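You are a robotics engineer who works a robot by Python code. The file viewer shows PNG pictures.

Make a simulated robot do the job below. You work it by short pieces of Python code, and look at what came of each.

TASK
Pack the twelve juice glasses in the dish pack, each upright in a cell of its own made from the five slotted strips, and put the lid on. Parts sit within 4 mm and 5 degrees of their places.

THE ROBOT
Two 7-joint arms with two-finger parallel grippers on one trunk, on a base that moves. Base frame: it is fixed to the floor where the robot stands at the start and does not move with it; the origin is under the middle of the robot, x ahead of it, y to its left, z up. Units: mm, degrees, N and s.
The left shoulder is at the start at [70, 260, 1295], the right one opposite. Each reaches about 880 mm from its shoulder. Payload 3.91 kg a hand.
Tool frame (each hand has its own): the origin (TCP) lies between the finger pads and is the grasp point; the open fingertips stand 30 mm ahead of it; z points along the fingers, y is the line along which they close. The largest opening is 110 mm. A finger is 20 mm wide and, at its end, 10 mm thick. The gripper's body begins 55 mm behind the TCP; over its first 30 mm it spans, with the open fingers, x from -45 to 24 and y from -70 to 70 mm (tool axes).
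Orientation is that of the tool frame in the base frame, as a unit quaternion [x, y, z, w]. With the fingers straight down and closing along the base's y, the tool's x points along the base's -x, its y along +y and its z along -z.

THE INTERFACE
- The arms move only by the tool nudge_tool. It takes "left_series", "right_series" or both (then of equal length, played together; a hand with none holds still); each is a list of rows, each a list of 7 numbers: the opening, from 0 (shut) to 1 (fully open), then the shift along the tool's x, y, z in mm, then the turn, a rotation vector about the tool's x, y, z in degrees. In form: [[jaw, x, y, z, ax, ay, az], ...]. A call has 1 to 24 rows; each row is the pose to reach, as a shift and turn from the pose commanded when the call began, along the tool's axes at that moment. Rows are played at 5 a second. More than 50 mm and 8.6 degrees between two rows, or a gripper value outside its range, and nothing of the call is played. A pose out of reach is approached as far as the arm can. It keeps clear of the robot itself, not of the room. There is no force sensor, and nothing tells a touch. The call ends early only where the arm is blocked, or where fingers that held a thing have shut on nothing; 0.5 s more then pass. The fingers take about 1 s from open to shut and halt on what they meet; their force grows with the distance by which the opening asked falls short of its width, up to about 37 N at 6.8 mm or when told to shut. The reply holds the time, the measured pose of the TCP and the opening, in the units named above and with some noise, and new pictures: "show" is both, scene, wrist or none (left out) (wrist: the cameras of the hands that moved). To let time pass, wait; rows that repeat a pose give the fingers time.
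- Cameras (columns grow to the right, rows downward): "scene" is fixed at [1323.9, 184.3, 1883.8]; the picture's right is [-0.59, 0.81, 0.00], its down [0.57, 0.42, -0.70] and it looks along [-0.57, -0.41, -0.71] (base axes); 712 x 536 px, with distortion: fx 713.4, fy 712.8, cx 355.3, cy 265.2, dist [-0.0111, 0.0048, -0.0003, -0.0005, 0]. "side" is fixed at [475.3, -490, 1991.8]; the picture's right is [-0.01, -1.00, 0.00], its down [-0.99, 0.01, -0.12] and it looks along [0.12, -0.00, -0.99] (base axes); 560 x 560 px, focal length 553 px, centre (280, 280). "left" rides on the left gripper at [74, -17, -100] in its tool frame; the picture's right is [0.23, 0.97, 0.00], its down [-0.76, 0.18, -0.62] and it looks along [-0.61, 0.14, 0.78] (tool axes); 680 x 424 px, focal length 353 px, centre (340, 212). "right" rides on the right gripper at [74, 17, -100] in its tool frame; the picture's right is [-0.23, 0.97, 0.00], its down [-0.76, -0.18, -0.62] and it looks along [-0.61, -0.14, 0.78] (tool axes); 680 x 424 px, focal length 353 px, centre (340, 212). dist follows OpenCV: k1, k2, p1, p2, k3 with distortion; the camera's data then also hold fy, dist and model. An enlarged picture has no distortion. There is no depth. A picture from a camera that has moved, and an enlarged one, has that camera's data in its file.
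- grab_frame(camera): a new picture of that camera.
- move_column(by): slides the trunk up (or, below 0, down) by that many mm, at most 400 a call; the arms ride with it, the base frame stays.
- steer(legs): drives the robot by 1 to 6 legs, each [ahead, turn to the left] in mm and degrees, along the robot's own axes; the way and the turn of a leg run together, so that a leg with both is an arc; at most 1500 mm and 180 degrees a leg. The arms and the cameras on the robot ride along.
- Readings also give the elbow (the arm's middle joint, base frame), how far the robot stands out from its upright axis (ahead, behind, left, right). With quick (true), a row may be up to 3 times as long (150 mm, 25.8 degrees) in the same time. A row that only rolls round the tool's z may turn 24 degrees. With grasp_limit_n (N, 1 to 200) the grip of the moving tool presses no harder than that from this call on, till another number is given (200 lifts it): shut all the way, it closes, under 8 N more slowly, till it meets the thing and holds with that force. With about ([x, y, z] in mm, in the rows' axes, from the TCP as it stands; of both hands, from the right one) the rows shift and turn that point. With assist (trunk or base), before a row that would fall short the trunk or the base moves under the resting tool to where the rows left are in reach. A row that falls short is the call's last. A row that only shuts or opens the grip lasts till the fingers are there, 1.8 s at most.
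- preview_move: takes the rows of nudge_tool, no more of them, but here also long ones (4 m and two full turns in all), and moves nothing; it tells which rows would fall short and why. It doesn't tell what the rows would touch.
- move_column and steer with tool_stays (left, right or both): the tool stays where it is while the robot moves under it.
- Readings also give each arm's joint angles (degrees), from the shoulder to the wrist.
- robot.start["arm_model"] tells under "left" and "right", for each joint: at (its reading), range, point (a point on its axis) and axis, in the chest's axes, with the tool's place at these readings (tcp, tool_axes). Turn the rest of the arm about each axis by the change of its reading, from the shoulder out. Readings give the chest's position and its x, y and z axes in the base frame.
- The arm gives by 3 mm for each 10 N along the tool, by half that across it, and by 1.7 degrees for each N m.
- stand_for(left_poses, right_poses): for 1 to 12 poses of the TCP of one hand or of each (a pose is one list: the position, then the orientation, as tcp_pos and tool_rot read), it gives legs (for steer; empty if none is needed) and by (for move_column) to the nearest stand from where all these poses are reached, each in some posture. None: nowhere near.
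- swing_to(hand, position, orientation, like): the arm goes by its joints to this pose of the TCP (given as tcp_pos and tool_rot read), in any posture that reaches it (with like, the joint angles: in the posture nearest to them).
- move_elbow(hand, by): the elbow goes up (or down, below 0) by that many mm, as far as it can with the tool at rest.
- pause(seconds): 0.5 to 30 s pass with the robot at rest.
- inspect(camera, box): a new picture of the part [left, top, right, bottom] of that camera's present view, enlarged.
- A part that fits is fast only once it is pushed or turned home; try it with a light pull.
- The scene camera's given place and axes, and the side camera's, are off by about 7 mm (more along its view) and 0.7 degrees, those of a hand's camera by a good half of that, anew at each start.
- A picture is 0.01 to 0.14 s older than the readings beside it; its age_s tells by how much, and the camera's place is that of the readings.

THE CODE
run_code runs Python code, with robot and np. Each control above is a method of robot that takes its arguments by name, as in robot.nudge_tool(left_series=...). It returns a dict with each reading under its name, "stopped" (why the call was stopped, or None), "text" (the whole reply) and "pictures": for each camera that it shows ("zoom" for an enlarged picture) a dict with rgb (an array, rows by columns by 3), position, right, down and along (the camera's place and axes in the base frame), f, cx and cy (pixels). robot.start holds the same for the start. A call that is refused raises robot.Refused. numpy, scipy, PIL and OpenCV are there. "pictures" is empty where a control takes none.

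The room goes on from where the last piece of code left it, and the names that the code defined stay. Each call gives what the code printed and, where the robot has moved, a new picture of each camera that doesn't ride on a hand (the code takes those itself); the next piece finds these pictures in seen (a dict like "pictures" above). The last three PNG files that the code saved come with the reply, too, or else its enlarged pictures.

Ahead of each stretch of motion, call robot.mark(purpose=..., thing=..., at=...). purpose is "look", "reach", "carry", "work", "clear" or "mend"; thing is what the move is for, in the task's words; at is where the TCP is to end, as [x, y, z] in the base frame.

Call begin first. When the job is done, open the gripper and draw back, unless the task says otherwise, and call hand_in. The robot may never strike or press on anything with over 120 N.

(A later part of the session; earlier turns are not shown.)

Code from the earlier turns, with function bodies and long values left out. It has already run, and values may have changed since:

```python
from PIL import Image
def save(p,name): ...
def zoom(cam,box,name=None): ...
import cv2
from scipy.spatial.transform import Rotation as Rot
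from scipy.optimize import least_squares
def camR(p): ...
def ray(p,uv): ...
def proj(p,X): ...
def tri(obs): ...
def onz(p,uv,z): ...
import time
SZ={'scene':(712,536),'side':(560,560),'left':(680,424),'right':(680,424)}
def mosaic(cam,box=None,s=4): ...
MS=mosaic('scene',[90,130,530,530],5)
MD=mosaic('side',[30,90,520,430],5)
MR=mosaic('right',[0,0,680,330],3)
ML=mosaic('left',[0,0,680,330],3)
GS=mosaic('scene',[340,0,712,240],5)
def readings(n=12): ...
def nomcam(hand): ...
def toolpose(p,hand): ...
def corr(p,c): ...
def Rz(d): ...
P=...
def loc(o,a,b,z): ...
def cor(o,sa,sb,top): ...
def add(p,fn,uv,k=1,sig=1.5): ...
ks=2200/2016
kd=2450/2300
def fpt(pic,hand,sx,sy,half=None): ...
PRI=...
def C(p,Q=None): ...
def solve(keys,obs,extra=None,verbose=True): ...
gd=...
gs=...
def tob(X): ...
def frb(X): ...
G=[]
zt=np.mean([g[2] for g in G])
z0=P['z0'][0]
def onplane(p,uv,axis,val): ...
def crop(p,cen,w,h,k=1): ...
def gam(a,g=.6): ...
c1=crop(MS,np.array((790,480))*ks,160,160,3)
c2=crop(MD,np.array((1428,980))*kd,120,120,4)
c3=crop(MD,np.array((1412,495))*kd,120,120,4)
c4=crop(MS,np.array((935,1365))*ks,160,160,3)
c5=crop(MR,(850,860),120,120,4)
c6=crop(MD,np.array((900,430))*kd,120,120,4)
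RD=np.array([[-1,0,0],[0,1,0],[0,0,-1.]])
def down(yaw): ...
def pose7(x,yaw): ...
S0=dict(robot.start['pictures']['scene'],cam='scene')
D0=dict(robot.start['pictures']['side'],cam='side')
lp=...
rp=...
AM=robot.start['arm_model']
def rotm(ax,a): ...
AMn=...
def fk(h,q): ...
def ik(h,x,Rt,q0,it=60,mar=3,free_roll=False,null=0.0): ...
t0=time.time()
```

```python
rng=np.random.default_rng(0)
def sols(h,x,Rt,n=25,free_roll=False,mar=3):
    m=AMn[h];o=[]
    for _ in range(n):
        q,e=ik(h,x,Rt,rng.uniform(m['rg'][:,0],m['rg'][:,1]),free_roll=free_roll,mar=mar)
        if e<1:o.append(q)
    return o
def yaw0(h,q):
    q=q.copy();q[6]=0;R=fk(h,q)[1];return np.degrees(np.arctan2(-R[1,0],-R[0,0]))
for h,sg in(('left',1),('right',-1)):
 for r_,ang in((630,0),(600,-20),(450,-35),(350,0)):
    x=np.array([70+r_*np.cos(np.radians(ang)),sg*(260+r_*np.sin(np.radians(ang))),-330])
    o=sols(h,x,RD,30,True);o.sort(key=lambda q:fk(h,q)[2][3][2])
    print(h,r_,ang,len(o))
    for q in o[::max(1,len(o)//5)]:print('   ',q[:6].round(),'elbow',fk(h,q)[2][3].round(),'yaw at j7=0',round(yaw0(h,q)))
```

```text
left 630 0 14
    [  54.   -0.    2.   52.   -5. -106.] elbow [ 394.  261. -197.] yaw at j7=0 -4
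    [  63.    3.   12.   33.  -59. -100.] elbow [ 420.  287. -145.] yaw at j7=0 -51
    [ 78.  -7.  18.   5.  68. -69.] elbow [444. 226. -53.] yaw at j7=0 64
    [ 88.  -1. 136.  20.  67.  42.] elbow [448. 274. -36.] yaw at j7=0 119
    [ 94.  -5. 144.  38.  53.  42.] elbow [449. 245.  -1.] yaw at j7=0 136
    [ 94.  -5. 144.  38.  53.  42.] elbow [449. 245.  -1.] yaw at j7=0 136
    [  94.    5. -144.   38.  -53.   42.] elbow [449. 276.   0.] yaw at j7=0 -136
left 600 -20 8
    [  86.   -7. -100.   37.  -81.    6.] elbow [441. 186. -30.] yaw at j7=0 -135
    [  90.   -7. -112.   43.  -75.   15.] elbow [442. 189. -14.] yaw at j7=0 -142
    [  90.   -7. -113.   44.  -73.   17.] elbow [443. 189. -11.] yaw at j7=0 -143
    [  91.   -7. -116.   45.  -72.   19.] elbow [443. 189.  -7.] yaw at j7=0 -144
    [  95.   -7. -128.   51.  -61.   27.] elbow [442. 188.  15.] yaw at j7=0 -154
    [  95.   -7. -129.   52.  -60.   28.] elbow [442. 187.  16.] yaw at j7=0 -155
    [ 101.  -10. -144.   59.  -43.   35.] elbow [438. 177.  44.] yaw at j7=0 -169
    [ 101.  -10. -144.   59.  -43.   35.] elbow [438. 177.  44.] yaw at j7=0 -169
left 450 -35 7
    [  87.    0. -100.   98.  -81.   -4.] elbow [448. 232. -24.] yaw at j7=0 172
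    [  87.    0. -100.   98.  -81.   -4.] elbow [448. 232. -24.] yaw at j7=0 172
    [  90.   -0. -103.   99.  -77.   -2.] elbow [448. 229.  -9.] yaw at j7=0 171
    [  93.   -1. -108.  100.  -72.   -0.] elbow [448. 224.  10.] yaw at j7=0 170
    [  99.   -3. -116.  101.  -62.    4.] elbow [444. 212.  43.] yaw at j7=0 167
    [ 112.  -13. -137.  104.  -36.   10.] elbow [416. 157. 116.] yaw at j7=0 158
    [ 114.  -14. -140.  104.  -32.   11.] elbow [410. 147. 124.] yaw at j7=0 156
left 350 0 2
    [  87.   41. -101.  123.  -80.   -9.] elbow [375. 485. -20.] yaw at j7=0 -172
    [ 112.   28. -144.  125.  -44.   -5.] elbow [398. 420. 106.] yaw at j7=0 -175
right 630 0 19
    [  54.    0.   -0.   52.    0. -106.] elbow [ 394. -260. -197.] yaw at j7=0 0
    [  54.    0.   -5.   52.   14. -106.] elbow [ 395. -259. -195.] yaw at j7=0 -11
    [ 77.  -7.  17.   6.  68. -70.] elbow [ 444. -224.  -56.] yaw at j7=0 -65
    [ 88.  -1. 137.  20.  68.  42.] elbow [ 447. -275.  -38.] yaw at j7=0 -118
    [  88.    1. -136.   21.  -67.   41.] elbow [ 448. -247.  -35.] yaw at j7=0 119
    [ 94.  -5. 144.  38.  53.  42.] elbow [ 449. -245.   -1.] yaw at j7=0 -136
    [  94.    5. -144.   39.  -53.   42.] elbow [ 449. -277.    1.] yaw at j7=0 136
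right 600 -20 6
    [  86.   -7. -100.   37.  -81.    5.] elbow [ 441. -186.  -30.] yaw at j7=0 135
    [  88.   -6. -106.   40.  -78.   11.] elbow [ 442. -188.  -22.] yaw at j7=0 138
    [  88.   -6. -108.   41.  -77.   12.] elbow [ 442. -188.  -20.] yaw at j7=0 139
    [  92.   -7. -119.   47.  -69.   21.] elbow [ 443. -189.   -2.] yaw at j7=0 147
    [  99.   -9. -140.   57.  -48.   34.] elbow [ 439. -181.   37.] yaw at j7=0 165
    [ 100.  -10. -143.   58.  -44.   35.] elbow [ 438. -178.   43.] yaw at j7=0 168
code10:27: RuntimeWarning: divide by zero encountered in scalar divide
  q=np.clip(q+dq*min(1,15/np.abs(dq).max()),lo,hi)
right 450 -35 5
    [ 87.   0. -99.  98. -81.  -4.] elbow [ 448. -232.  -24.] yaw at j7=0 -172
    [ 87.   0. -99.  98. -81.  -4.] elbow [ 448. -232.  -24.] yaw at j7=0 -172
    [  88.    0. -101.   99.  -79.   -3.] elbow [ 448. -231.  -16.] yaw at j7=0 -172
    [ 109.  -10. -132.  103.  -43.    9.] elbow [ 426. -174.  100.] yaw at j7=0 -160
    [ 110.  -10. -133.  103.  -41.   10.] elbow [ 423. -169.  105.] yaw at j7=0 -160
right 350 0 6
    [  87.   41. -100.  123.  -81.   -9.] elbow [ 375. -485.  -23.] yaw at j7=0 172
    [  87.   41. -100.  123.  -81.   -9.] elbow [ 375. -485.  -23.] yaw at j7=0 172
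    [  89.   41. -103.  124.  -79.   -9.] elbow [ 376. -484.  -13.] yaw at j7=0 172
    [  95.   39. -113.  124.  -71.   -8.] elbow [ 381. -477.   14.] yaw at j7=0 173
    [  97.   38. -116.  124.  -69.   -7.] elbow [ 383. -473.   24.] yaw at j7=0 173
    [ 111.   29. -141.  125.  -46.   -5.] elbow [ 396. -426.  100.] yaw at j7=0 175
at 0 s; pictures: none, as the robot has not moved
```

```python
import warnings;warnings.filterwarnings('ignore')
QN=np.array([95,15,-115,90,-60,10,0.])
def feas(h,st,x,cz=1295,mar=7):
    p=Rz(-st[2])@(np.array(x,float)-[st[0],st[1],0]);p[2]+=851.5-cz
    for q0 in(QN,np.array([70,55,-100,125,-60,-15,0.])):
        q,e=ik(h,p,RD,q0,free_roll=True,mar=mar)
        if e<1:break
    return e<1,q
Gb=np.array([tob(g) for g in G])
gl=[(*Gb[i][:2],z) for i in(3,6,10,11) for z in(95,200)]+[(a,b,z) for a in(-67,67) for b in(-101,101) for z in(99,200)]
stp=[(232,-38,67),(232,-38,170),(-34,-38,71),(-34,-38,170),(252,134,67),(225,246,67),(0,68,71),(0,68,170),(0,-68,71),(61,-68,71),(61,-68,170)]
for a0 in(-445,-465):
 for b0 in(70,110,150):
  for cz in(1295,1350):
    print(a0,b0,cz,'strips',[hd for hd in range(-45,-14,5) if all(feas('left',(a0,b0,hd),x,cz)[0] for x in stp)],
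     'glasses',[hd for hd in range(0,31,5) if all(feas('right',(a0,b0,hd),x,cz)[0] for x in gl)],
     'lid0',[hd for hd in range(0,41,5) if all(feas('right',(a0,b0,hd),(177,187,z),cz)[0] and feas('left',(a0,b0,hd),(-79,375,z),cz)[0] for z in(40,150))],
     'lid1',[hd for hd in range(-30,21,5) if all(feas('right',(a0,b0,hd),(-94,-128,z),cz)[0] and feas('left',(a0,b0,hd),(94,128,z),cz)[0] for z in(100,150))])
print([feas('right',(-445,110,12),x,1330)[1].round() for x in gl])
```

```text
-445 70 1295 strips [-30, -25, -20] glasses [] lid0 [15, 20, 25, 30, 35, 40] lid1 [-30, -25, -20, -15, -10, -5]
-445 70 1350 strips [-35, -30, -25] glasses [] lid0 [15, 20, 25, 30, 35, 40] lid1 [-30, -25, -20, -15, -10, -5, 0]
-445 110 1295 strips [-35, -30, -25] glasses [] lid0 [10, 15, 20, 25, 30, 35, 40] lid1 [-30, -25, -20, -15, -10, -5]
-445 110 1350 strips [-40, -35, -30] glasses [] lid0 [15, 20, 25, 30, 35, 40] lid1 [-30, -25, -20, -15, -10, -5, 0]
-445 150 1295 strips [-40, -35, -30] glasses [] lid0 [5, 10, 15, 20, 25, 30, 35, 40] lid1 [-30, -25, -20, -15, -10, -5]
-445 150 1350 strips [-45, -40, -35] glasses [] lid0 [10, 15, 20, 25, 30, 35, 40] lid1 [-30, -25, -20, -15, -10, -5, 0]
-465 70 1295 strips [-35, -30, -25] glasses [] lid0 [15, 20, 25, 30, 35, 40] lid1 [-30, -25, -20, -15, -10, -5, 0]
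-465 70 1350 strips [-40, -35, -30, -25] glasses [] lid0 [20, 25, 30, 35, 40] lid1 [-30, -25, -20, -15, -10, -5, 0, 5]
-465 110 1295 strips [-40, -35, -30] glasses [] lid0 [15, 20, 25, 30, 35, 40] lid1 [-30, -25, -20, -15, -10, -5, 0]
-465 110 1350 strips [-45, -40, -35, -30] glasses [] lid0 [15, 20, 25, 30, 35, 40] lid1 [-30, -25, -20, -15, -10, -5, 0, 5]
-465 150 1295 strips [-45, -40, -35] glasses [] lid0 [10, 15, 20, 25, 30, 35, 40] lid1 [-30, -25, -20, -15, -10, -5, 0]
-465 150 1350 strips [-45, -40, -35] glasses [] lid0 [10, 15, 20, 25, 30, 35, 40] lid1 [-30, -25, -20, -15, -10, -5, 0]
[array([  91.,   45., -139.,   48.,  -51.,   31.,  -64.]), array([ 106.,   47., -139.,   54.,  -64.,   30.,  -67.]), array([  99.,   64., -135.,   79.,  -55.,   10.,  -59.]), array([ 115.,   67., -133.,   84.,  -71.,   12.,  -60.]), array([  93.,   64., -130.,  136.,  -62.,  -25.,   -9.]), array([ 121.,   64., -140.,  137.,  -66.,   -2.,    7.]), array([  96.,   80., -131.,  133.,  -62.,  -22.,  -28.]), array([ 127.,   81., -140.,  137.,  -77.,   -3.,   -6.]), array([  91.,   42., -126.,  137.,  -64.,  -24.,   13.]), array([  98.,   47., -109.,  137.,  -77.,   -1.,   35.]), array([  90.,    8., -117.,  120.,  -66.,  -14.,   33.]), array([ 102.,   10., -109.,  129.,  -70.,   -1.,   41.]), array([  95.,   42., -125.,  111.,  -59.,   -7.,  -10.]), array([ 108.,   44., -121.,  118.,  -68.,    3.,   -5.]), array([  92.,   12., -119.,   96.,  -62.,   -1.,    6.]), array([ 103.,   15., -113.,  103.,  -68.,    8.,   11.])]
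at 0 s; pictures: none, as the robot has not moved
```

```python
for a0 in(-445,-465,-485):
 for b0 in(0,30,60,90):
  for cz in(1340,1390):
    print(a0,b0,cz,'strips',[hd for hd in range(-45,-14,5) if all(feas('left',(a0,b0,hd),x,cz)[0] for x in stp)],
     'glasses',[hd for hd in range(-2,21,2) if all(feas('right',(a0,b0,hd),x,cz,5)[0] for x in gl)],
     'lid0',[hd for hd in range(10,41,5) if all(feas('right',(a0,b0,hd),(177,187,z),cz)[0] and feas('left',(a0,b0,hd),(-79,375,z),cz)[0] for z in(40,150))],
     'lid1',[hd for hd in range(-10,21,5) if all(feas('right',(a0,b0,hd),(-94,-128,z),cz)[0] and feas('left',(a0,b0,hd),(94,128,z),cz)[0] for z in(100,150))])
```

```text
-445 0 1340 strips [-25, -20, -15] glasses [] lid0 [25, 30, 35, 40] lid1 [-10, -5, 0, 5]
-445 0 1390 strips [-30, -25, -20] glasses [2] lid0 [30, 35, 40] lid1 [-10, -5, 0, 5, 10]
-445 30 1340 strips [-30, -25, -20] glasses [] lid0 [20, 25, 30, 35, 40] lid1 [-10, -5, 0]
-445 30 1390 strips [-35, -30, -25, -20] glasses [2, 4] lid0 [25, 30, 35, 40] lid1 [-10, -5, 0, 5, 10]
-445 60 1340 strips [-35, -30, -25, -20] glasses [0] lid0 [20, 25, 30, 35, 40] lid1 [-10, -5, 0]
-445 60 1390 strips [-40, -35, -30, -25] glasses [4, 6] lid0 [20, 25, 30, 35, 40] lid1 [-10, -5, 0, 5]
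-445 90 1340 strips [-35, -30, -25] glasses [2] lid0 [15, 20, 25, 30, 35, 40] lid1 [-10, -5, 0]
-445 90 1390 strips [-45, -40, -35, -30] glasses [6] lid0 [20, 25, 30, 35, 40] lid1 [-10, -5, 0, 5]
-465 0 1340 strips [-30, -25, -20] glasses [] lid0 [30, 35, 40] lid1 [-10, -5, 0, 5, 10]
-465 0 1390 strips [-35, -30, -25] glasses [6, 8] lid0 [30, 35, 40] lid1 [-10, -5, 0, 5, 10, 15]
-465 30 1340 strips [-35, -30, -25, -20] glasses [4] lid0 [25, 30, 35, 40] lid1 [-10, -5, 0, 5]
-465 30 1390 strips [-40, -35, -30, -25] glasses [6, 8] lid0 [30, 35, 40] lid1 [-10, -5, 0, 5, 10]
-465 60 1340 strips [-35, -30, -25] glasses [] lid0 [20, 25, 30, 35, 40] lid1 [-10, -5, 0, 5]
-465 60 1390 strips [-45, -40, -35, -30] glasses [8, 10] lid0 [25, 30, 35, 40] lid1 [-10, -5, 0, 5, 10]
-465 90 1340 strips [-40, -35, -30] glasses [] lid0 [15, 20, 25, 30, 35, 40] lid1 [-10, -5, 0, 5]
-465 90 1390 strips [-45, -40, -35, -30] glasses [10, 12] lid0 [20, 25, 30, 35, 40] lid1 [-10, -5, 0, 5]
-485 0 1340 strips [-35, -30, -25] glasses [8] lid0 [30, 35, 40] lid1 [-10, -5, 0, 5, 10]
-485 0 1390 strips [-40, -35, -30, -25] glasses [10, 12] lid0 [35, 40] lid1 [-10, -5, 0, 5, 10]
-485 30 1340 strips [-35, -30, -25] glasses [8] lid0 [30, 35, 40] lid1 [-10, -5, 0, 5, 10]
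-485 30 1390 strips [-45, -40, -35, -30] glasses [12, 14] lid0 [30, 35, 40] lid1 [-10, -5, 0, 5, 10]
-485 60 1340 strips [-40, -35, -30] glasses [10] lid0 [25, 30, 35, 40] lid1 [-10, -5, 0, 5, 10]
-485 60 1390 strips [-45, -40, -35, -30] glasses [14, 16] lid0 [30, 35, 40] lid1 [-10, -5, 0, 5]
-485 90 1340 strips [-45, -40, -35, -30] glasses [] lid0 [20, 25, 30, 35, 40] lid1 [-10, -5, 0, 5]
-485 90 1390 strips [-45, -40, -35] glasses [16] lid0 [25, 30, 35, 40] lid1 [-10, -5, 0, 5]
at 0 s; pictures: none, as the robot has not moved
```

```python
ST=dict(robot.start)
def upd(r):
    for k,v in r.items():
        if k!='pictures':ST[k]=v
    if r.get('stopped'):print('STOPPED',r['stopped'])
    return r
def base():
    x,y,h=ST['robot x, y, heading'];b=tob([x,y,0]);return np.array([b[0],b[1],h-P['box'][2]])
b=base();d=np.array([-458,90])-b[:2];ang=np.degrees(np.arctan2(d[1],d[0]));L=np.linalg.norm(d)
arc=2*(-35-ang);print(b,ang,L,arc)
robot.mark(purpose='reach',thing='long slotted strip',at=frb([142,-38,67]).tolist())
r=upd(robot.steer(legs=[[0,float(ang-arc/2-b[2])],[float(L),float(arc)]]))
print(r['text']);print(base())
```

```text
[-681.3  274.8   17.1] -39.60626108222999 289.83088886790154 9.212522164459983
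time: 5.5
left_tcp_pos: [423.6, -622.8, 1222.6]
left_tool_rot: [0.446, 0.895, 0.0, -0.001]
left_gripper_width: 110.0
left_joint angles: [129.4, -1.9, -107.0, 95.8, -67.2, 37.3, -170.7]
left_elbow: [553.4, -414.0, 1526.7]
right_tcp_pos: [66.5, -801.0, 1200.8]
right_tool_rot: [0.447, 0.895, -0.001, 0.001]
right_gripper_width: 110.0
right_joint angles: [-20.9, 130.1, 28.2, 128.1, -66.1, 29.2, 151.8]
right_elbow: [-158.0, -724.6, 1523.8]
trunk travel left (down, up): [-805.0, 135.0]
robot x, y, heading: [161.1, -250.3, -53.0]
stands out: [504.0, 284.0, 323.0, 623.0]
chest position: [159.1, -249.6, 1294.9]
chest axes: [[0.6009, -0.7993, 0.001], [0.7993, 0.6009, 0.0003], [-0.0008, 0.0006, 1.0]]
[-453.5   84.1  -35.7]
at 5 s; pictures: scene, side
```

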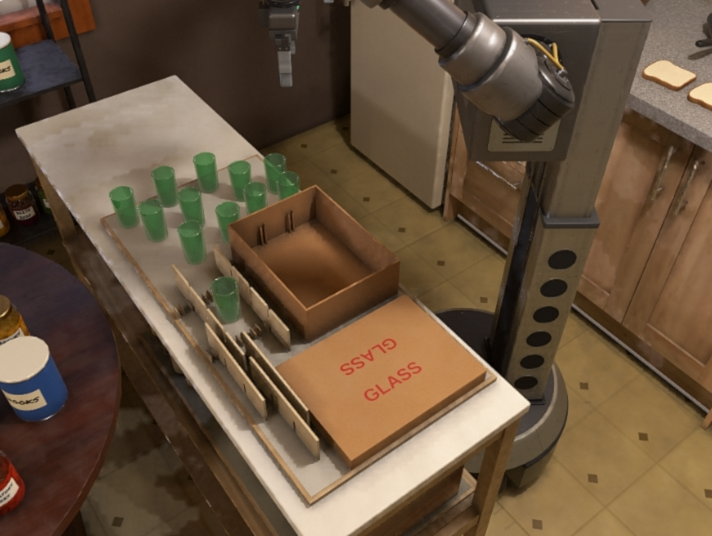

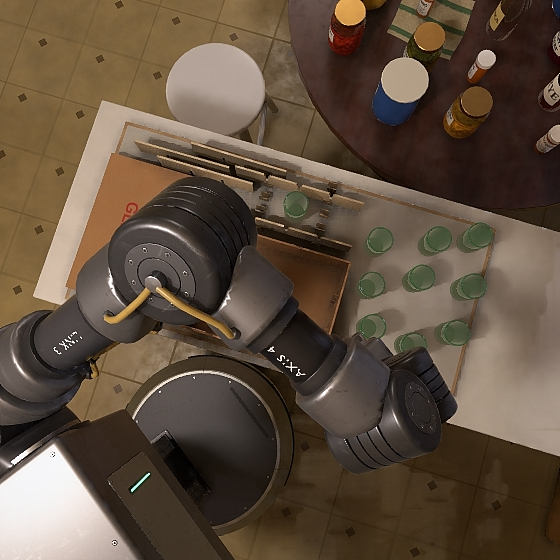

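```python
def edges(o):
    E=[]
    cs=[(1,1),(1,-1),(-1,-1),(-1,1)]
    for i in range(4):
        a,b=cs[i],cs[(i+1)%4]
        E.append((cor(o,*a,1)(P),cor(o,*b,1)(P)));E.append((cor(o,*a,1)(P),cor(o,*a,0)(P)))
    return E
def circ(c,r,n=36):
    t=np.linspace(0,2*np.pi,n+1);X=np.array(c)+r*np.c_[np.cos(t),np.sin(t),0*t];return list(zip(X[:-1],X[1:]))
def draw(p,E,g=.75,col=(0,255,255),img=None,cam=None):
    im=gam(p['rgb'],g).copy() if img is None else img;c=cam or C(p)
    for a,b in E:
        if min((a-c['position'])@c['along'],(b-c['position'])@c['along'])<10:continue
        u=np.round(proj(c,[a,b])*16).astype(int);cv2.line(im,tuple(map(int,u[0])),tuple(map(int,u[1])),col,1,cv2.LINE_AA,4)
    return im
def show(im,name='a.png'): Image.fromarray(im).save(name)
L1=mosaic('left',[0,0,680,330],2);R1=mosaic('right',[0,0,680,330],2)
E=sum([edges(o) for o in['box','lid','LA','LB','S1','S2','S3','tray']],[])+sum([circ(g,24.9) for g in G],[])
show(draw(L1,E))
print(toolpose(L1,'left')[0],ST['left_tcp_pos'],toolpose(R1,'right')[0],ST['right_tcp_pos'])
```

```text
[ 424.6 -623.5 1223.3] [423.6, -622.8, 1222.6] [  66.  -801.7 1199.2] [66.5, -801.0, 1200.8]
at 5 s; pictures: a.png
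```

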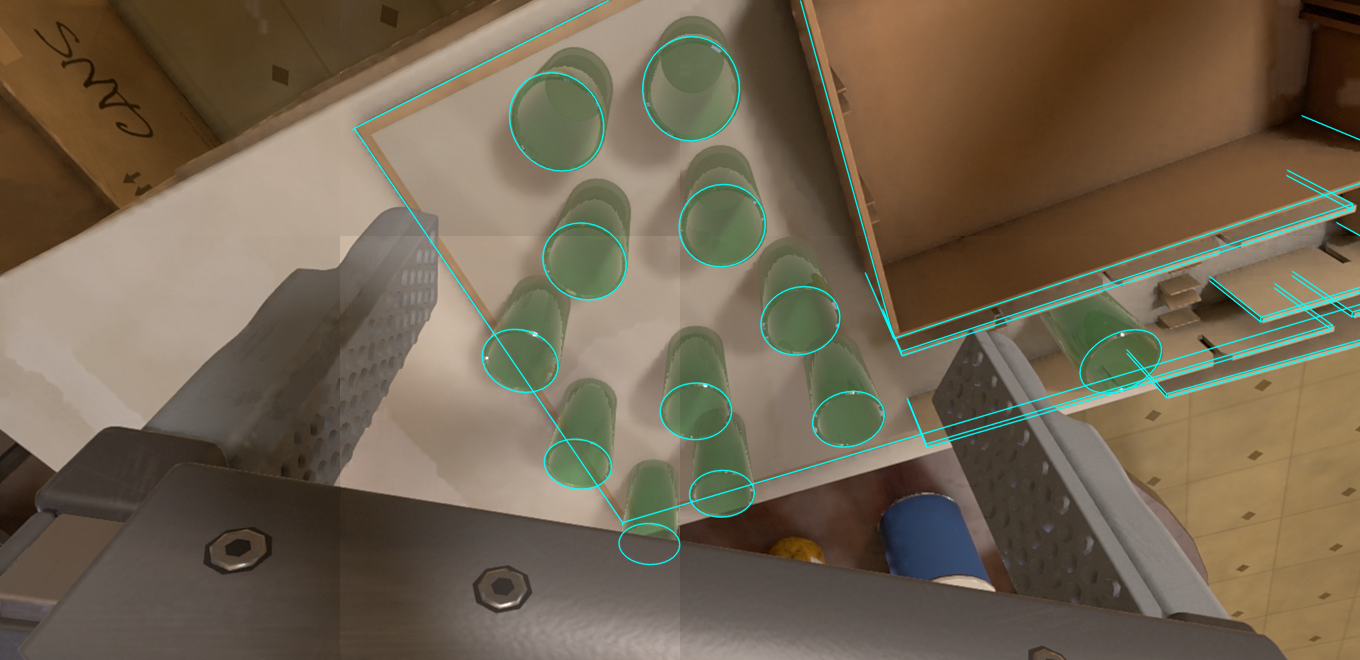

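```python
BOX0=P['box'].copy();Z0=float(P['z0'][0])   # fixed work frame
def tob(X): return Rz(BOX0[2]).T@(np.array(X)-np.array([BOX0[0],BOX0[1],Z0]))
def frb(X): return Rz(BOX0[2])@np.array(X,float)+np.array([BOX0[0],BOX0[1],Z0])
def down(yaw): return Rz(BOX0[2]+yaw)@RD
YAW={'left':-35.7,'right':-35.7};JAW={'left':110.,'right':110.}
def cur(h):
    t,R=toolpose(robot.grab_frame(camera=h)['pictures'][h],h);return t,R
def desc(t,R,h):
    y=np.degrees(np.arctan2(-R[1,0],-R[0,0]))-BOX0[2];y=YAW[h]+(y-YAW[h]+180)%360-180
    tilt=np.degrees(Rot.from_matrix(down(y).T@R).as_rotvec())[:2]
    return np.r_[tob(t),y],tilt
def where(h):
    s,tl=desc(*cur(h),h);s2,t2=desc(np.array(ST[h+'_tcp_pos']),Rot.from_quat(ST[h+'_tool_rot']).as_matrix(),h)
    print(h,'cam',np.round(s,2).tolist(),'tilt',np.round(tl,2).tolist(),'| read',s2,'w',ST[h+'_gripper_width'],'q',np.round(ST[h+'_joint angles']),'t',ST['time']);return s
def sample(W,rad=50,dyaw=8.0):
    # W rows: a,b,z,yaw,jaw,step
    W=np.array(W,float);pts=[W[0]]
    for i in range(1,len(W)-1):
        l0=np.linalg.norm(W[i,:3]-W[i-1,:3]);l1=np.linalg.norm(W[i+1,:3]-W[i,:3]);rr=rad[i-1] if hasattr(rad,'__len__') else rad
        A=W[i]+(W[i-1]-W[i])*min(.5,rr/max(l0,1e-6));B=W[i]+(W[i+1]-W[i])*min(.5,rr/max(l1,1e-6))
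        pts+=list(np.linspace(pts[-1],A,40)[1:])
        pts+=[(1-t)**2*A+2*t*(1-t)*W[i]+t*t*B for t in np.linspace(0,1,30)[1:]]
    pts+=list(np.linspace(pts[-1],W[-1],40)[1:]);D=np.array(pts);d=np.diff(D,axis=0)
    s=np.r_[0,np.cumsum(np.maximum(np.linalg.norm(d[:,:3],axis=1)/D[1:,5],np.abs(d[:,3])/dyaw)+1e-9)]
    n=max(1,int(np.ceil(s[-1])));u=np.linspace(0,s[-1],n+1)[1:]
    return np.array([np.interp(u,s,D[:,k]) for k in range(5)]).T
def torows(S,t,R,tilt=None):
    o=[]
    for s in S:
        Rt=down(s[3])
        if tilt is not None:Rt=Rt@Rot.from_rotvec(np.radians([*tilt,0])).as_matrix()
        o.append([float(np.clip(s[4]/110,0,1)),*map(float,R.T@(frb(s[:3])-t)),*map(float,np.degrees(Rot.from_matrix(R.T@Rt).as_rotvec()))])
    return o
def go(h,W,rad=50,v0=20,tilt=None,dry=False,**kw):
    t,R=cur(h);s,_=desc(t,R,h)
    S=sample([[*s,JAW[h],v0]]+[list(w) for w in W],rad)
    if dry:
        k=int(np.ceil(len(S)/24));print(len(S),'rows',robot.preview_move(**{h+'_series':torows(S[::-1][::k][::-1],t,R,tilt)})['text']);return
    for ch in np.array_split(S,int(np.ceil(len(S)/24))):
        r=upd(robot.nudge_tool(**{h+'_series':torows(ch,t,R,tilt)},**kw));YAW[h]=ch[-1,3];JAW[h]=ch[-1,4]
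        if r['stopped']:print(r['text']);where(h);raise RuntimeError('stopped')
        t,R=cur(h)
        if np.linalg.norm(tob(t)-ch[-1,:3])>6:print(r['text']);where(h);raise RuntimeError('short')
    return where(h)
def jaw(h,w,**kw):
    r=upd(robot.nudge_tool(**{h+'_series':[[w/110,0,0,0,0,0,0]]},**kw));JAW[h]=w;print('width',r[h+'_gripper_width']);return r[h+'_gripper_width']
where('left')
go('left',[[141.9,-40,180,90,18,45],[141.9,-40,67,90,18,15],[141.9,-40,180,90,18,45],[-33.8,-40,180,90,18,45],[-33.8,-40,71,90,18,45]],dry=True)
try: print(robot.preview_move(left_series=[[1,10,0,0,0,0,-20]])['text'])
except Exception as e: print(e)
```

```text
left cam [-90.84, -193.79, 371.81, -35.78] tilt [0.02, -0.04] | read [ -92.  -193.4  371.1  -35.7] w 110.0 q [ 129.   -2. -107.   96.  -67.   37. -171.] t 5.5
27 rows every row is in reach
every row is in reach
at 5 s; pictures: scene, side
```

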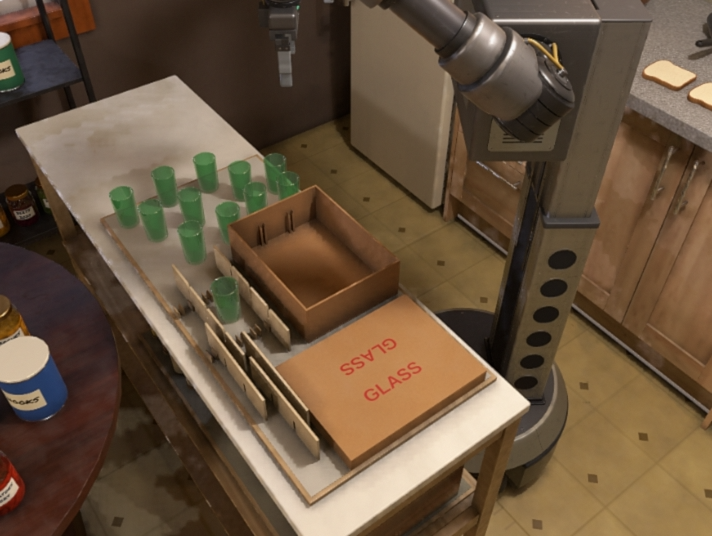

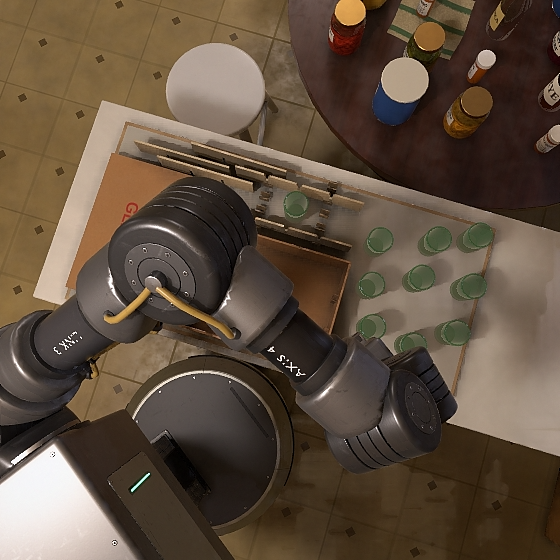

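```python
robot.mark(purpose='reach',thing='long slotted strip',at=frb([141.9,-40,67]).tolist())
go('left',[[-50,-167,340,-14,100,45],[141.9,-40,175,90,18,40],[141.9,-40,103,90,18,14]],rad=[10,45])
L2=mosaic('left',[0,0,680,330],2)
show(draw(L2,E))
def zat(cam,xb,s=6):
    p=C(S0 if cam=='scene' else D0);u=proj(p,frb(xb))[0];W,H=SZ[cam];w,h=W/s,H/s
    l=int(np.clip(u[0]-w/2,0,W-w));t=int(np.clip(u[1]-h/2,0,H-h))
    return dict(zoom(cam,[l,t,int(l+round(w)),int(t+round(h))]),cam=cam)
def fingE(t,R,w):
    E=[]
    for sy in(-1,1):
        c=[np.array([x,sy*(w/2+y),30.]) for x,y in[(10,0),(10,10),(-10,10),(-10,0)]]
        for i in range(4):E+=[(t+R@c[i],t+R@c[(i+1)%4]),(t+R@c[i],t+R@(c[i]-[0,0,25]))]
    return E
Z2=zat('scene',[141.9,-40,85]);show(np.hstack([gam(Z2['rgb'],.75),draw(Z2,E+fingE(*cur('left'),18))]),'b.png')
```

```text
left cam [140.55, -40.38, 101.72, 89.82] tilt [-0.08, 0.06] | read [142.2 -40.6 100.5  89.9] w 17.6 q [  95.   28. -117.   90.  -65.    5.  -83.] t 10.1
at 10 s; pictures: scene, side, a.png, b.png
```

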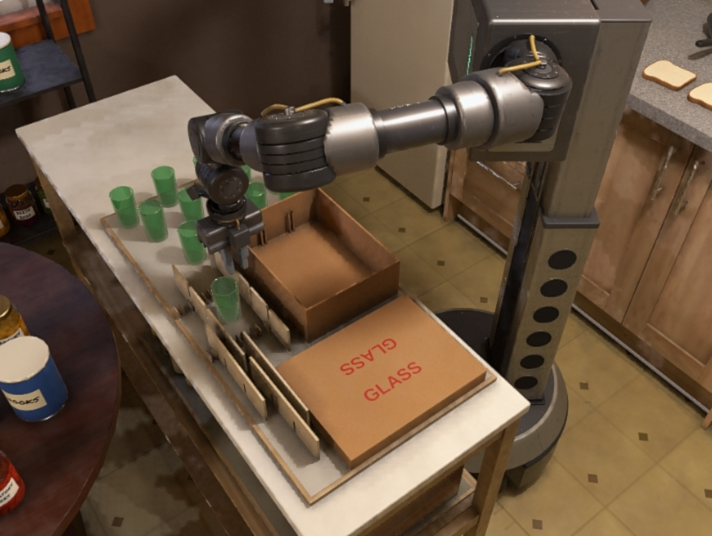

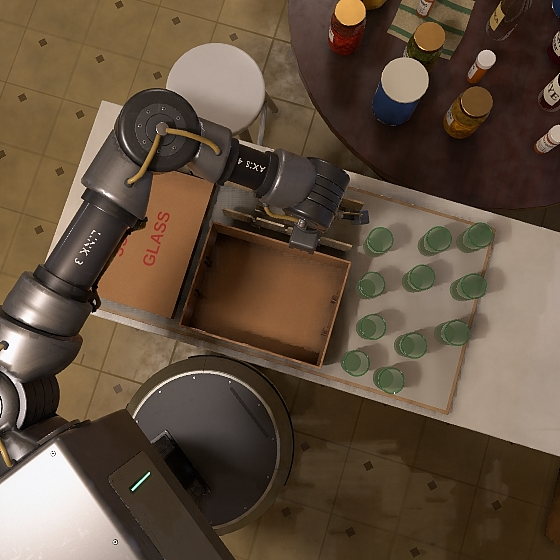

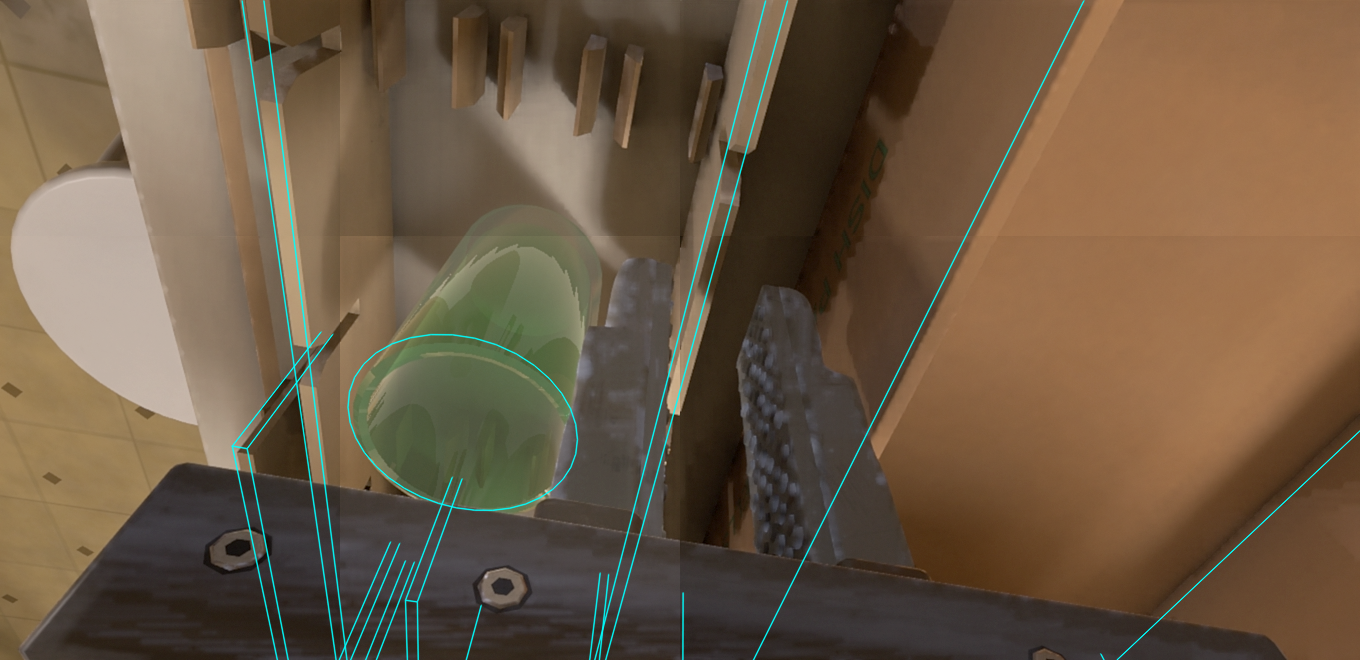

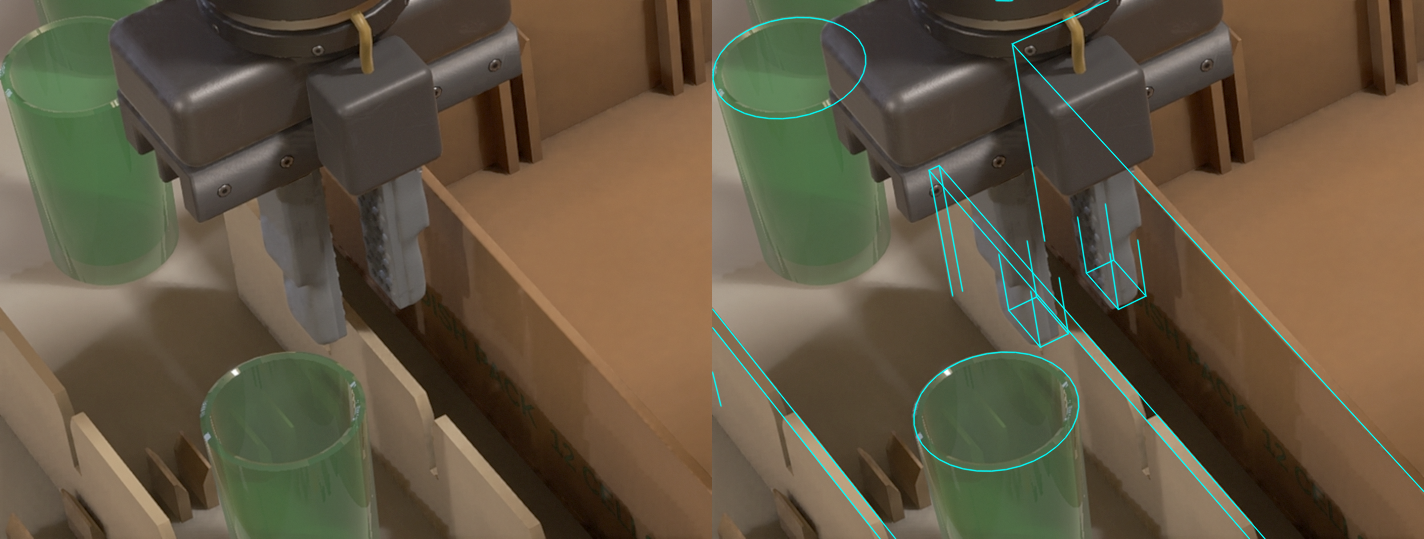

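```python
M={k:P[k].copy() for k in('scene','side','left','right','fing')}
M['box']=np.zeros(6)
for k in['lid','LA','LB','S1','S2','S3']:M[k]=np.r_[tob([*P[k][:2],Z0]),P[k][2]-BOX0[2],0,0]
M['boxd']=np.array([210.5,279.3,91,4.]);M['lidd']=P['lidd'].copy();M['sd']=np.array([3.9,269.5,201.5,59,67.7,5.4])
CAMS=('scene','side','left','right');OBJ=['box','lid','LA','LB','S1','S2','S3']
GL={i:Gb[i].copy() for i in range(12)}
def opose(o,Q):
    v=Q[o];return frb(v[:3]),Rz(BOX0[2]+v[3])@Rot.from_rotvec(np.radians([v[4],v[5],0])).as_matrix()
def rect(a,b,z):
    c=[(a,b,z),(a,-b,z),(-a,-b,z),(-a,b,z)];return [(c[i],c[(i+1)%4]) for i in range(4)]
def segs(o,Q):
    if o=='box':
        A,B,H,w=Q['boxd'];S=rect(A/2,B/2,H)+rect(A/2-w,B/2-w,H)+[((i*A/2,j*B/2,5),(i*A/2,j*B/2,H)) for i in(1,-1) for j in(1,-1)]+rect(A/2,B/2,0)
    elif o=='lid':
        A,B,H=Q['lidd'];S=rect(A/2,B/2,H)+[((i*A/2,j*B/2,0),(i*A/2,j*B/2,H)) for i in(1,-1) for j in(1,-1)]+rect(A/2,B/2,0)
    else:
        T,L1_,L2_,H,pit,sw=Q['sd'];lg=o[0]=='L';L=L1_ if lg else L2_;sl=[-pit,0,pit] if lg else[-pit/2,pit/2];S=[]
        br=[-L/2]+sum([[s-8,s+8] for s in sl],[])+[L/2];zs,zf=(H,0) if lg else(0,H)
        for x in(T/2,-T/2):
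            S+=[((x,br[i],zs),(x,br[i+1],zs)) for i in range(0,len(br),2)]+[((x,-L/2,zf),(x,L/2,zf))]+[((x,y,0),(x,y,H)) for y in(L/2,-L/2)]
            S+=[((x,s+e*sw/2,H/2+3 if lg else 9),(x,s+e*sw/2,H-9 if lg else H/2-3)) for s in sl for e in(1,-1)]
        S+=[((-T/2,y,H),(T/2,y,H)) for y in(L/2,-L/2)]
    return np.array(S,float)
def solids(Q,hands=()):
    S=[];t,R=opose('box',Q);A,B,H,w=Q['boxd']
    for lo,hi in[((-A/2,-B/2,0),(-A/2+w,B/2,H)),((A/2-w,-B/2,0),(A/2,B/2,H)),((-A/2,-B/2,0),(A/2,-B/2+w,H)),((-A/2,B/2-w,0),(A/2,B/2,H))]:S.append((t,R,np.array(lo),np.array(hi),'box'))
    A,B,H=Q['lidd'];S.append((*opose('lid',Q),np.array([-A/2,-B/2,0]),np.array([A/2,B/2,H]),'lid'))
    for o in OBJ[2:]:
        T,L,H=Q['sd'][0],Q['sd'][1 if o[0]=='L' else 2],Q['sd'][3];S.append((*opose(o,Q),np.array([-T/2,-L/2,0]),np.array([T/2,L/2,H]),o))
    for g in GL.values():
        for y in(0,45,90,135):S.append((frb(g),Rz(y),np.array([-25,-10.4,-82]),np.array([25,10.4,0]),'g'))
    for t,R,w in hands:
        for lo,hi in[((-10,w/2,5),(10,w/2+10,30)),((-10,w/2,-45),(10,w/2+15,7)),((-12,w/2,-60),(12,w/2+17,-42))]:
            S.append((t,R,np.array(lo),np.array(hi),'h'));S.append((t,R,np.array([lo[0],-hi[1],lo[2]]),np.array([hi[0],-lo[1],hi[2]]),'h'))
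        S+=[(t,R,np.array([-20,-62,-70]),np.array([20,62,-55]),'h'),(t,R,np.array([-28,-65,-110]),np.array([28,65,-72]),'h'),(t,R,np.array([-46,-20,-105]),np.array([0,20,-58]),'h'),(t,R,np.array([-42,-42,-280]),np.array([42,42,-105]),'h')]
    return S
def visible(X,c,S,own):
    v=np.ones(len(X),bool)
    for t,R,lo,hi,n in S:
        m=-.03 if n==own else .8
        o=(X-t)@R;d=(c-X)@R;d[np.abs(d)<1e-9]=1e-9
        t1=(lo-m-o)/d;t2=(hi+m-o)/d;tn=np.minimum(t1,t2).max(1);tf=np.maximum(t1,t2).min(1)
        v&=~((tn<tf)&(tf>0)&(tn<1))
    return v
def tool(key,Q):
    t,R,w=TP[key];d=Q[key];return t+Rz(BOX0[2])@d[:3],Rot.from_rotvec(np.radians(Rz(BOX0[2])@d[3:])).as_matrix()@R
TP={}
def CC(p,Q=None):
    Q=Q or M
    if p['cam'] in('left','right'):
        t,R=tool(p['key'],Q);n=nomcam(p['cam']);Rc=R@camR(n);p=dict(p,position=t+R@n['position'],right=Rc[:,0],down=Rc[:,1],along=Rc[:,2])
    return corr(p,Q[p['cam']])
def reg(p,key,w,rd=None):
    h=p['cam'];t,R=toolpose(p,h)
    if rd is None:rd=(ST[h+'_tcp_pos'],ST[h+'_tool_rot'])
    TP[key]=((t+np.array(rd[0]))/2,Rot.concatenate([Rot.from_matrix(R),Rot.from_quat(rd[1])]).mean().as_matrix(),w);M[key]=np.zeros(6);p['key']=key;p['hands']=[key]
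    PRI[key]=(np.zeros(6),np.array([.5,.5,.5,.08,.08,.08]));return p
def detect(p,objs,wmm=1.8,thr=3.0,spacing=14):
    c=CC(p);im=cv2.GaussianBlur(gam(p['rgb'],.7).astype(np.float32),(0,0),.8);H,W=im.shape[:2]
    S=solids(M,[(*tool(k,M),TP[k][2]) for k in p.get('hands',[])]);out=[]
    for o in objs:
        t,R=opose(o,M);sg=segs(o,M)@R.T+t;I=[];T=[]
        for i,(a,b) in enumerate(sg):
            L=np.linalg.norm(b-a);dist=np.linalg.norm((a+b)/2-c['position']);n=int(np.clip(L*c['f']/dist/spacing,1,50))
            I+=[i]*n;T+=list((np.arange(n)+.5)/n)
        I=np.array(I);T=np.array(T);X=sg[I,0]+(sg[I,1]-sg[I,0])*T[:,None];dep=(X-c['position'])@c['along']
        u=proj(c,X);ok=(dep>20)&(u[:,0]>8)&(u[:,0]<W-8)&(u[:,1]>8)&(u[:,1]<H-8)&visible(X,c['position'],S,o)
        keep=[];pts=[]
        for j in np.where(ok)[0]:
            d=sg[I[j],1]-sg[I[j],0];tg=proj(c,X[j]+d/np.linalg.norm(d))[0]-u[j]
            if np.linalg.norm(tg)<.15*c['f']/dep[j]:continue
            tg/=np.linalg.norm(tg);nr=np.array([-tg[1],tg[0]]);w=max(2.5,wmm*c['f']/dep[j]);s=np.arange(-w-1,w+1.01,.5)
            g=u[j]+s[:,None,None]*nr+np.linspace(-4,4,5)[None,:,None]*tg
            pr=cv2.remap(im,g[...,0].astype(np.float32),g[...,1].astype(np.float32),cv2.INTER_LINEAR,borderMode=cv2.BORDER_REPLICATE).mean(1)
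            gr=np.linalg.norm(pr[2:]-pr[:-2],axis=1);ss=s[1:-1]
            pk=[k for k in range(1,len(gr)-1) if gr[k]>=gr[k-1] and gr[k]>gr[k+1] and gr[k]>max(thr,.3*gr.max())]
            if not pk:continue
            k=max(pk,key=lambda k:np.sqrt(gr[k])*np.exp(-(ss[k]/w)**2));off=ss[k]+.25*(gr[k-1]-gr[k+1])/(gr[k-1]-2*gr[k]+gr[k+1])
            keep.append(j);pts.append(u[j]+off*nr)
        if keep:out.append((p,o,I[keep],T[keep],np.array(pts)))
    return out
def eres(D,Q):
    cs={};sg={};o_=[]
    for p,o,I,T,U in D:
        if id(p) not in cs:cs[id(p)]=CC(p,Q)
        if o not in sg:t,R=opose(o,Q);sg[o]=segs(o,Q)@R.T+t
        s=sg[o];d=s[I,1]-s[I,0];X=s[I,0]+d*T[:,None];u=proj(cs[id(p)],X);tg=proj(cs[id(p)],X+d*.01)-u;tg/=np.linalg.norm(tg,axis=1)[:,None]
        o_.append((tg[:,0]*(U-u)[:,1]-tg[:,1]*(U-u)[:,0]))
    return np.concatenate(o_)
def fit(keys,D,extra=None,pri={},verbose=True,sig=2.0):
    idx=np.cumsum([0]+[len(M[k]) for k in keys]);pr={**PRI,**pri}
    def un(x):
        Q=dict(M)
        for i,k in enumerate(keys):Q[k]=x[idx[i]:idx[i+1]]
        return Q
    def res(x):
        Q=un(x);e=eres(D,Q);o=[np.sign(e)*np.sqrt(np.log1p((e/1.0)**2))/sig]
        o+=[(Q[k]-pr[k][0])/pr[k][1] for k in keys if k in pr]
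        if extra:o.append(extra(Q))
        return np.concatenate(o)
    s=least_squares(res,np.concatenate([M[k] for k in keys]),x_scale='jac',max_nfev=25,diff_step=None,ftol=1e-5)
    M.update(un(s.x));sd=np.sqrt(np.diag(np.linalg.pinv(s.jac.T@s.jac)))
    if verbose:
        for i,k in enumerate(keys):print(k,np.round(M[k],2).tolist(),'+-',np.round(sd[idx[i]:idx[i+1]],2).tolist())
        e=eres(D,M);print('n',len(e),'median',np.round(np.median(np.abs(e)),2),'in1.5px',np.round(np.mean(np.abs(e)<1.5),2))
def over(p,objs=OBJ,D=(),g=.75):
    c=CC(p);im=gam(p['rgb'],g).copy();S=solids(M,[(*tool(k,M),TP[k][2]) for k in p.get('hands',[])])
    for o in objs:
        t,R=opose(o,M)
        for a,b in segs(o,M)@R.T+t:
            X=np.linspace(a,b,max(2,int(np.linalg.norm(b-a)/2.5)));X=X[visible(X,c['position'],S,o)&((X-c['position'])@c['along']>20)]
            if len(X):
                for u in proj(c,X):cv2.circle(im,(int(round(u[0])),int(round(u[1]))),1,(0,255,255),-1)
    return im
s0=robot.start
reg(MR,'r0',110,(s0['right_tcp_pos'],s0['right_tool_rot']));reg(ML,'l0',110,(s0['left_tcp_pos'],s0['left_tool_rot']))
reg(L1,'l1',110,([423.6,-622.8,1222.6],[0.446,0.895,0.0,-0.001]));reg(L2,'l2',18);Z2['hands']=['l2']
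FP=[]
for sx,sy,a,b in [(1,-1,(630,521),(657,324)),(-1,-1,(687,627),(657,455)),(1,1,(1431,347),(1456,493)),(-1,1,(1431,480),(1397,600))]:FP+=[(MR,'r0',sx,sy,a,3),(ML,'l0',sx,sy,b,3)]
for sx,sy,a,b in [(-1,-1,(137,501),(1053,955)),(1,-1,(167,480),(1079,927)),(-1,1,(395,602),(1407,1099))]:FP+=[(GS,'r0',sx,sy,a,2.5),(GS,'l0',sx,sy,b,2.5)]
def fres(Q):
    o=[]
    for p,k,sx,sy,uv,sg in FP:
        t,R=tool(k,Q);f=Q['fing'];o.append((proj(CC(p,Q),t+R@np.array([sx*f[0],sy*(f[1]-55+TP[k][2]/2),f[2]]))[0]-uv)/sg)
    for d,s_ in zip(gd,gs):
        X,e=tri([(CC(MD,Q),np.array(d)*kd),(CC(MS,Q),np.array(s_)*ks)]);o.append([e[0]/.4,(X[2]-Z0-Q['gh'][0])/.7])
    o.append([(Q[k][2]-Q['box'][2])/.1 for k in OBJ[1:]])
    return np.concatenate(o)
M['gh']=np.array([81.5])
flat={k:(M[k].copy(),np.array([3,3,3,1,.01,1.5 if k[0]=='L' else .02])) for k in OBJ}
PICS=[MS,MD,MR,ML,L1,L2,Z2];t0=time.time()
for it,w in enumerate((1.8,1.0)):
    D=sum([detect(p,OBJ,w) for p in PICS],[]);fit(list(M),D,fres,flat,verbose=it==1)
print(time.time()-t0);show(over(L2))
print(desc(*tool('l2',M),'left'))
```

```text
scene [-1.17, 3.82, 1.11, 0.21, 0.26, -0.12] +- [1.28, 0.88, 1.33, 0.03, 0.05, 0.04]
side [1.37, 2.6, 5.71, -0.06, 0.03, 0.19] +- [1.0, 1.16, 1.1, 0.06, 0.05, 0.06]
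left [-4.34, 0.92, -0.7, -0.1, -0.52, -0.02] +- [0.27, 0.4, 0.53, 0.07, 0.06, 0.07]
right [-1.33, -1.94, -0.12, 0.24, 0.19, 0.26] +- [0.35, 0.43, 0.55, 0.09, 0.09, 0.08]
fing [9.76, 55.61, 30.07] +- [0.15, 0.16, 0.45]
box [0.12, 0.69, 0.68, -0.03, -0.0, -0.0] +- [0.32, 0.31, 0.59, 0.06, 0.01, 0.02]
lid [49.05, 281.3, 0.64, -0.03, -0.0, -0.0] +- [0.41, 0.38, 0.6, 0.06, 0.01, 0.02]
LA [141.81, 0.57, 0.68, -0.04, 0.0, -0.01] +- [0.39, 0.38, 0.6, 0.06, 0.01, 0.1]
LB [231.56, 0.51, 0.64, -0.05, 0.0, 0.05] +- [0.45, 0.42, 0.6, 0.07, 0.01, 0.1]
S1 [251.71, 134.23, 0.67, -0.7, 0.0, -0.0] +- [0.46, 0.45, 0.6, 0.07, 0.01, 0.02]
S2 [224.79, 246.34, 0.69, 0.3, 0.0, 0.0] +- [0.48, 0.46, 0.6, 0.07, 0.01, 0.02]
S3 [206.61, 191.48, 0.68, -0.04, 0.0, 0.0] +- [0.45, 0.43, 0.6, 0.07, 0.01, 0.02]
boxd [211.23, 279.01, 91.2, 3.74] +- [0.22, 0.28, 0.16, 0.05]
lidd [290.63, 222.87, 31.47] +- [0.3, 0.22, 0.17]
sd [4.16, 269.06, 201.12, 59.66, 67.81, 5.24] +- [0.04, 0.34, 0.27, 0.16, 0.14, 0.16]
r0 [-0.39, 0.38, -0.26, 0.03, 0.02, 0.02] +- [0.36, 0.37, 0.39, 0.08, 0.08, 0.07]
l0 [0.08, -0.24, 0.18, -0.01, 0.01, 0.04] +- [0.44, 0.43, 0.38, 0.06, 0.07, 0.05]
l1 [0.15, -0.09, -0.1, -0.03, -0.01, -0.01] +- [0.43, 0.41, 0.45, 0.06, 0.07, 0.06]
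l2 [0.19, -0.11, 0.12, 0.0, 0.0, -0.03] +- [0.39, 0.4, 0.37, 0.07, 0.07, 0.06]
gh [81.64] +- [0.63]
n 4217 median 0.15 in1.5px 0.99
8.995438575744629
(array([141.6, -40.6, 101.2,  89.8]), array([-0.,  0.]))
at 10 s; pictures: a.png
```

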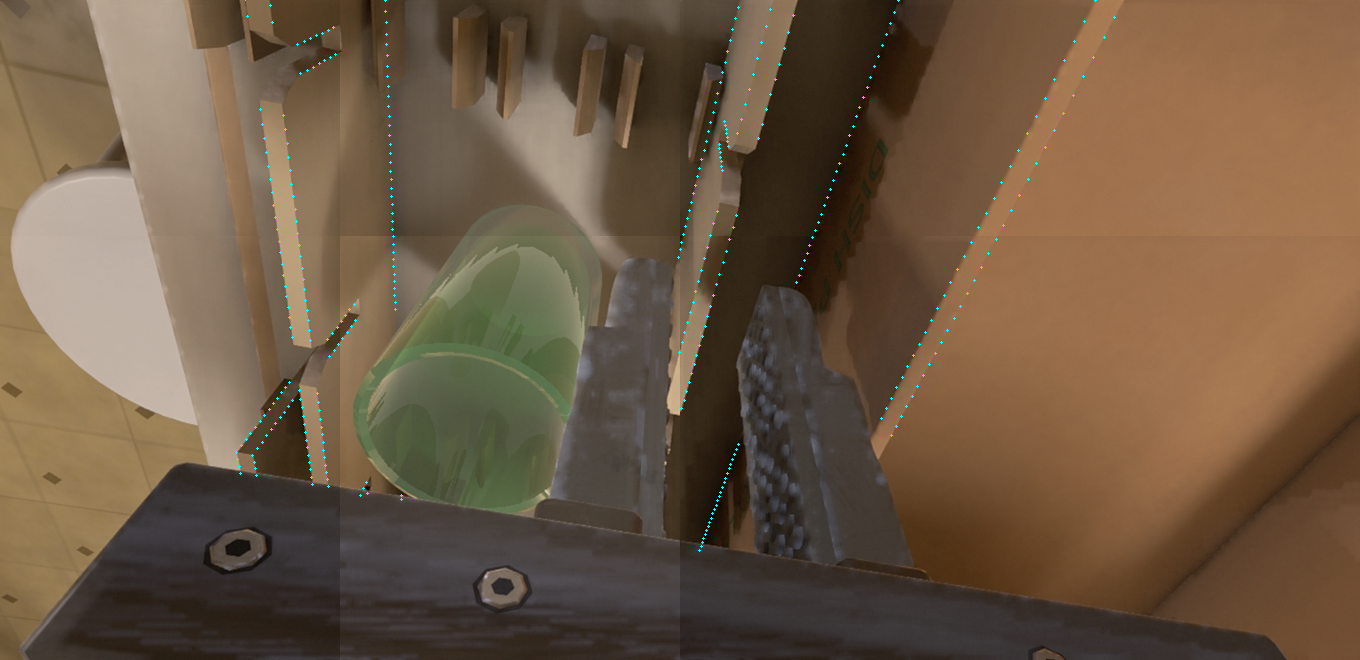

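```python
for i,(d,s_) in enumerate(zip(gd,gs)):GL[i]=tob(tri([(CC(MD),np.array(d)*kd),(CC(MS),np.array(s_)*ks)])[0])
for k in CAMS:P[k]=M[k].copy()
def meas(h):
    t,R=cur(h);return (t+np.array(ST[h+'_tcp_pos']))/2,Rot.concatenate([Rot.from_matrix(R),Rot.from_quat(ST[h+'_tool_rot'])]).mean().as_matrix()
EST={'left':tool('l2',M),'right':meas('right')}
def blend(h,tt,Rt,k=.4):
    t,R=meas(h);e=np.linalg.norm(t-tt)
    if e>2.5:k=1
    EST[h]=(tt+k*(t-tt),Rt@Rot.from_rotvec(k*Rot.from_matrix(Rt.T@R).as_rotvec()).as_matrix());return t,R,e
def go(h,W,rad=50,v0=20,tilt=None,dry=False,quiet=False,**kw):
    t,R=EST[h];s,_=desc(t,R,h)
    S=sample([[*s,JAW[h],v0]]+[list(w) for w in W],rad)
    if dry:
        k=int(np.ceil(len(S)/24));print(len(S),'rows',robot.preview_move(**{h+'_series':torows(S[::-1][::k][::-1],t,R,tilt)})['text']);return
    for ch in np.array_split(S,int(np.ceil(len(S)/24))):
        t,R=EST[h];rows=torows(ch,t,R,tilt)
        r=upd(robot.nudge_tool(**{h+'_series':rows},**kw));YAW[h]=ch[-1,3];JAW[h]=ch[-1,4]
        tm,Rm,e=blend(h,frb(ch[-1,:3]),R@Rot.from_rotvec(np.radians(rows[-1][4:])).as_matrix())
        s,tl=desc(tm,Rm,h)
        if not quiet or r['stopped'] or e>2.5:print(h,'meas',np.round(s,2).tolist(),np.round(tl,2).tolist(),'err',s[:3]-ch[-1,:3],'w',ST[h+'_gripper_width'],'q',np.round(ST[h+'_joint angles']).astype(int),'t',ST['time'])
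        if r['stopped'] or e>5:print(r['text']);raise RuntimeError('short')
def view(h,key,s=2,w=None):
    p=mosaic(h,[0,0,680,330],s);return reg(p,key,ST[h+'_gripper_width'] if w is None else w)
def attach(o,h):
    t,R=EST[h];to,Ro=opose(o,M);return R.T@(to-t),R.T@Ro
def setpose(o,t,R):
    Rb=Rz(BOX0[2]).T@R;y=np.degrees(np.arctan2(-Rb[0,1],Rb[1,1]));rv=np.degrees(Rot.from_matrix(Rz(y).T@Rb).as_rotvec());M[o]=np.r_[tob(t),y,rv[:2]]
def ride(o,h,rel):
    t,R=EST[h];setpose(o,t+R@rel[0],R@rel[1])
go('left',[[141.8,-40,68,90,18,12]],v0=14)
w=jaw('left',0);REL=attach('LA','left')
assert w>0.2
robot.mark(purpose='carry',thing='long slotted strip',at=frb([-33.8,-40,72]).tolist())
go('left',[[141.8,-40,192,90,0,35],[-33.8,-40,192,90,0,30],[-33.8,-39.9,165,90,0,10]],rad=[28,25],v0=14)
L3=view('left','l3',w=4.2);ride('LA','left',REL)
Z3=[zat('scene',[-33.8,b,115],5) for b in(-100,100)]
for z in Z3:z['hands']=['l3']
show(over(L3));show(np.hstack([over(z) for z in Z3]),'b.png')
```

```text
left meas [142.47, -39.05, 69.12, 90.36] [-0.19, -0.17] err [0.7 0.9 1.1] w 17.6 q [  92   27 -118   87  -63    3  -84] t 11.1
width 2.8
left meas [-34.51, -42.72, 163.9, 89.9] [-0.11, 0.07] err [-0.7 -2.8 -1.1] w 2.8 q [ 103   20 -112  124  -69    1  -42] t 14.5
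at 14 s; pictures: scene, side, a.png, b.png
```

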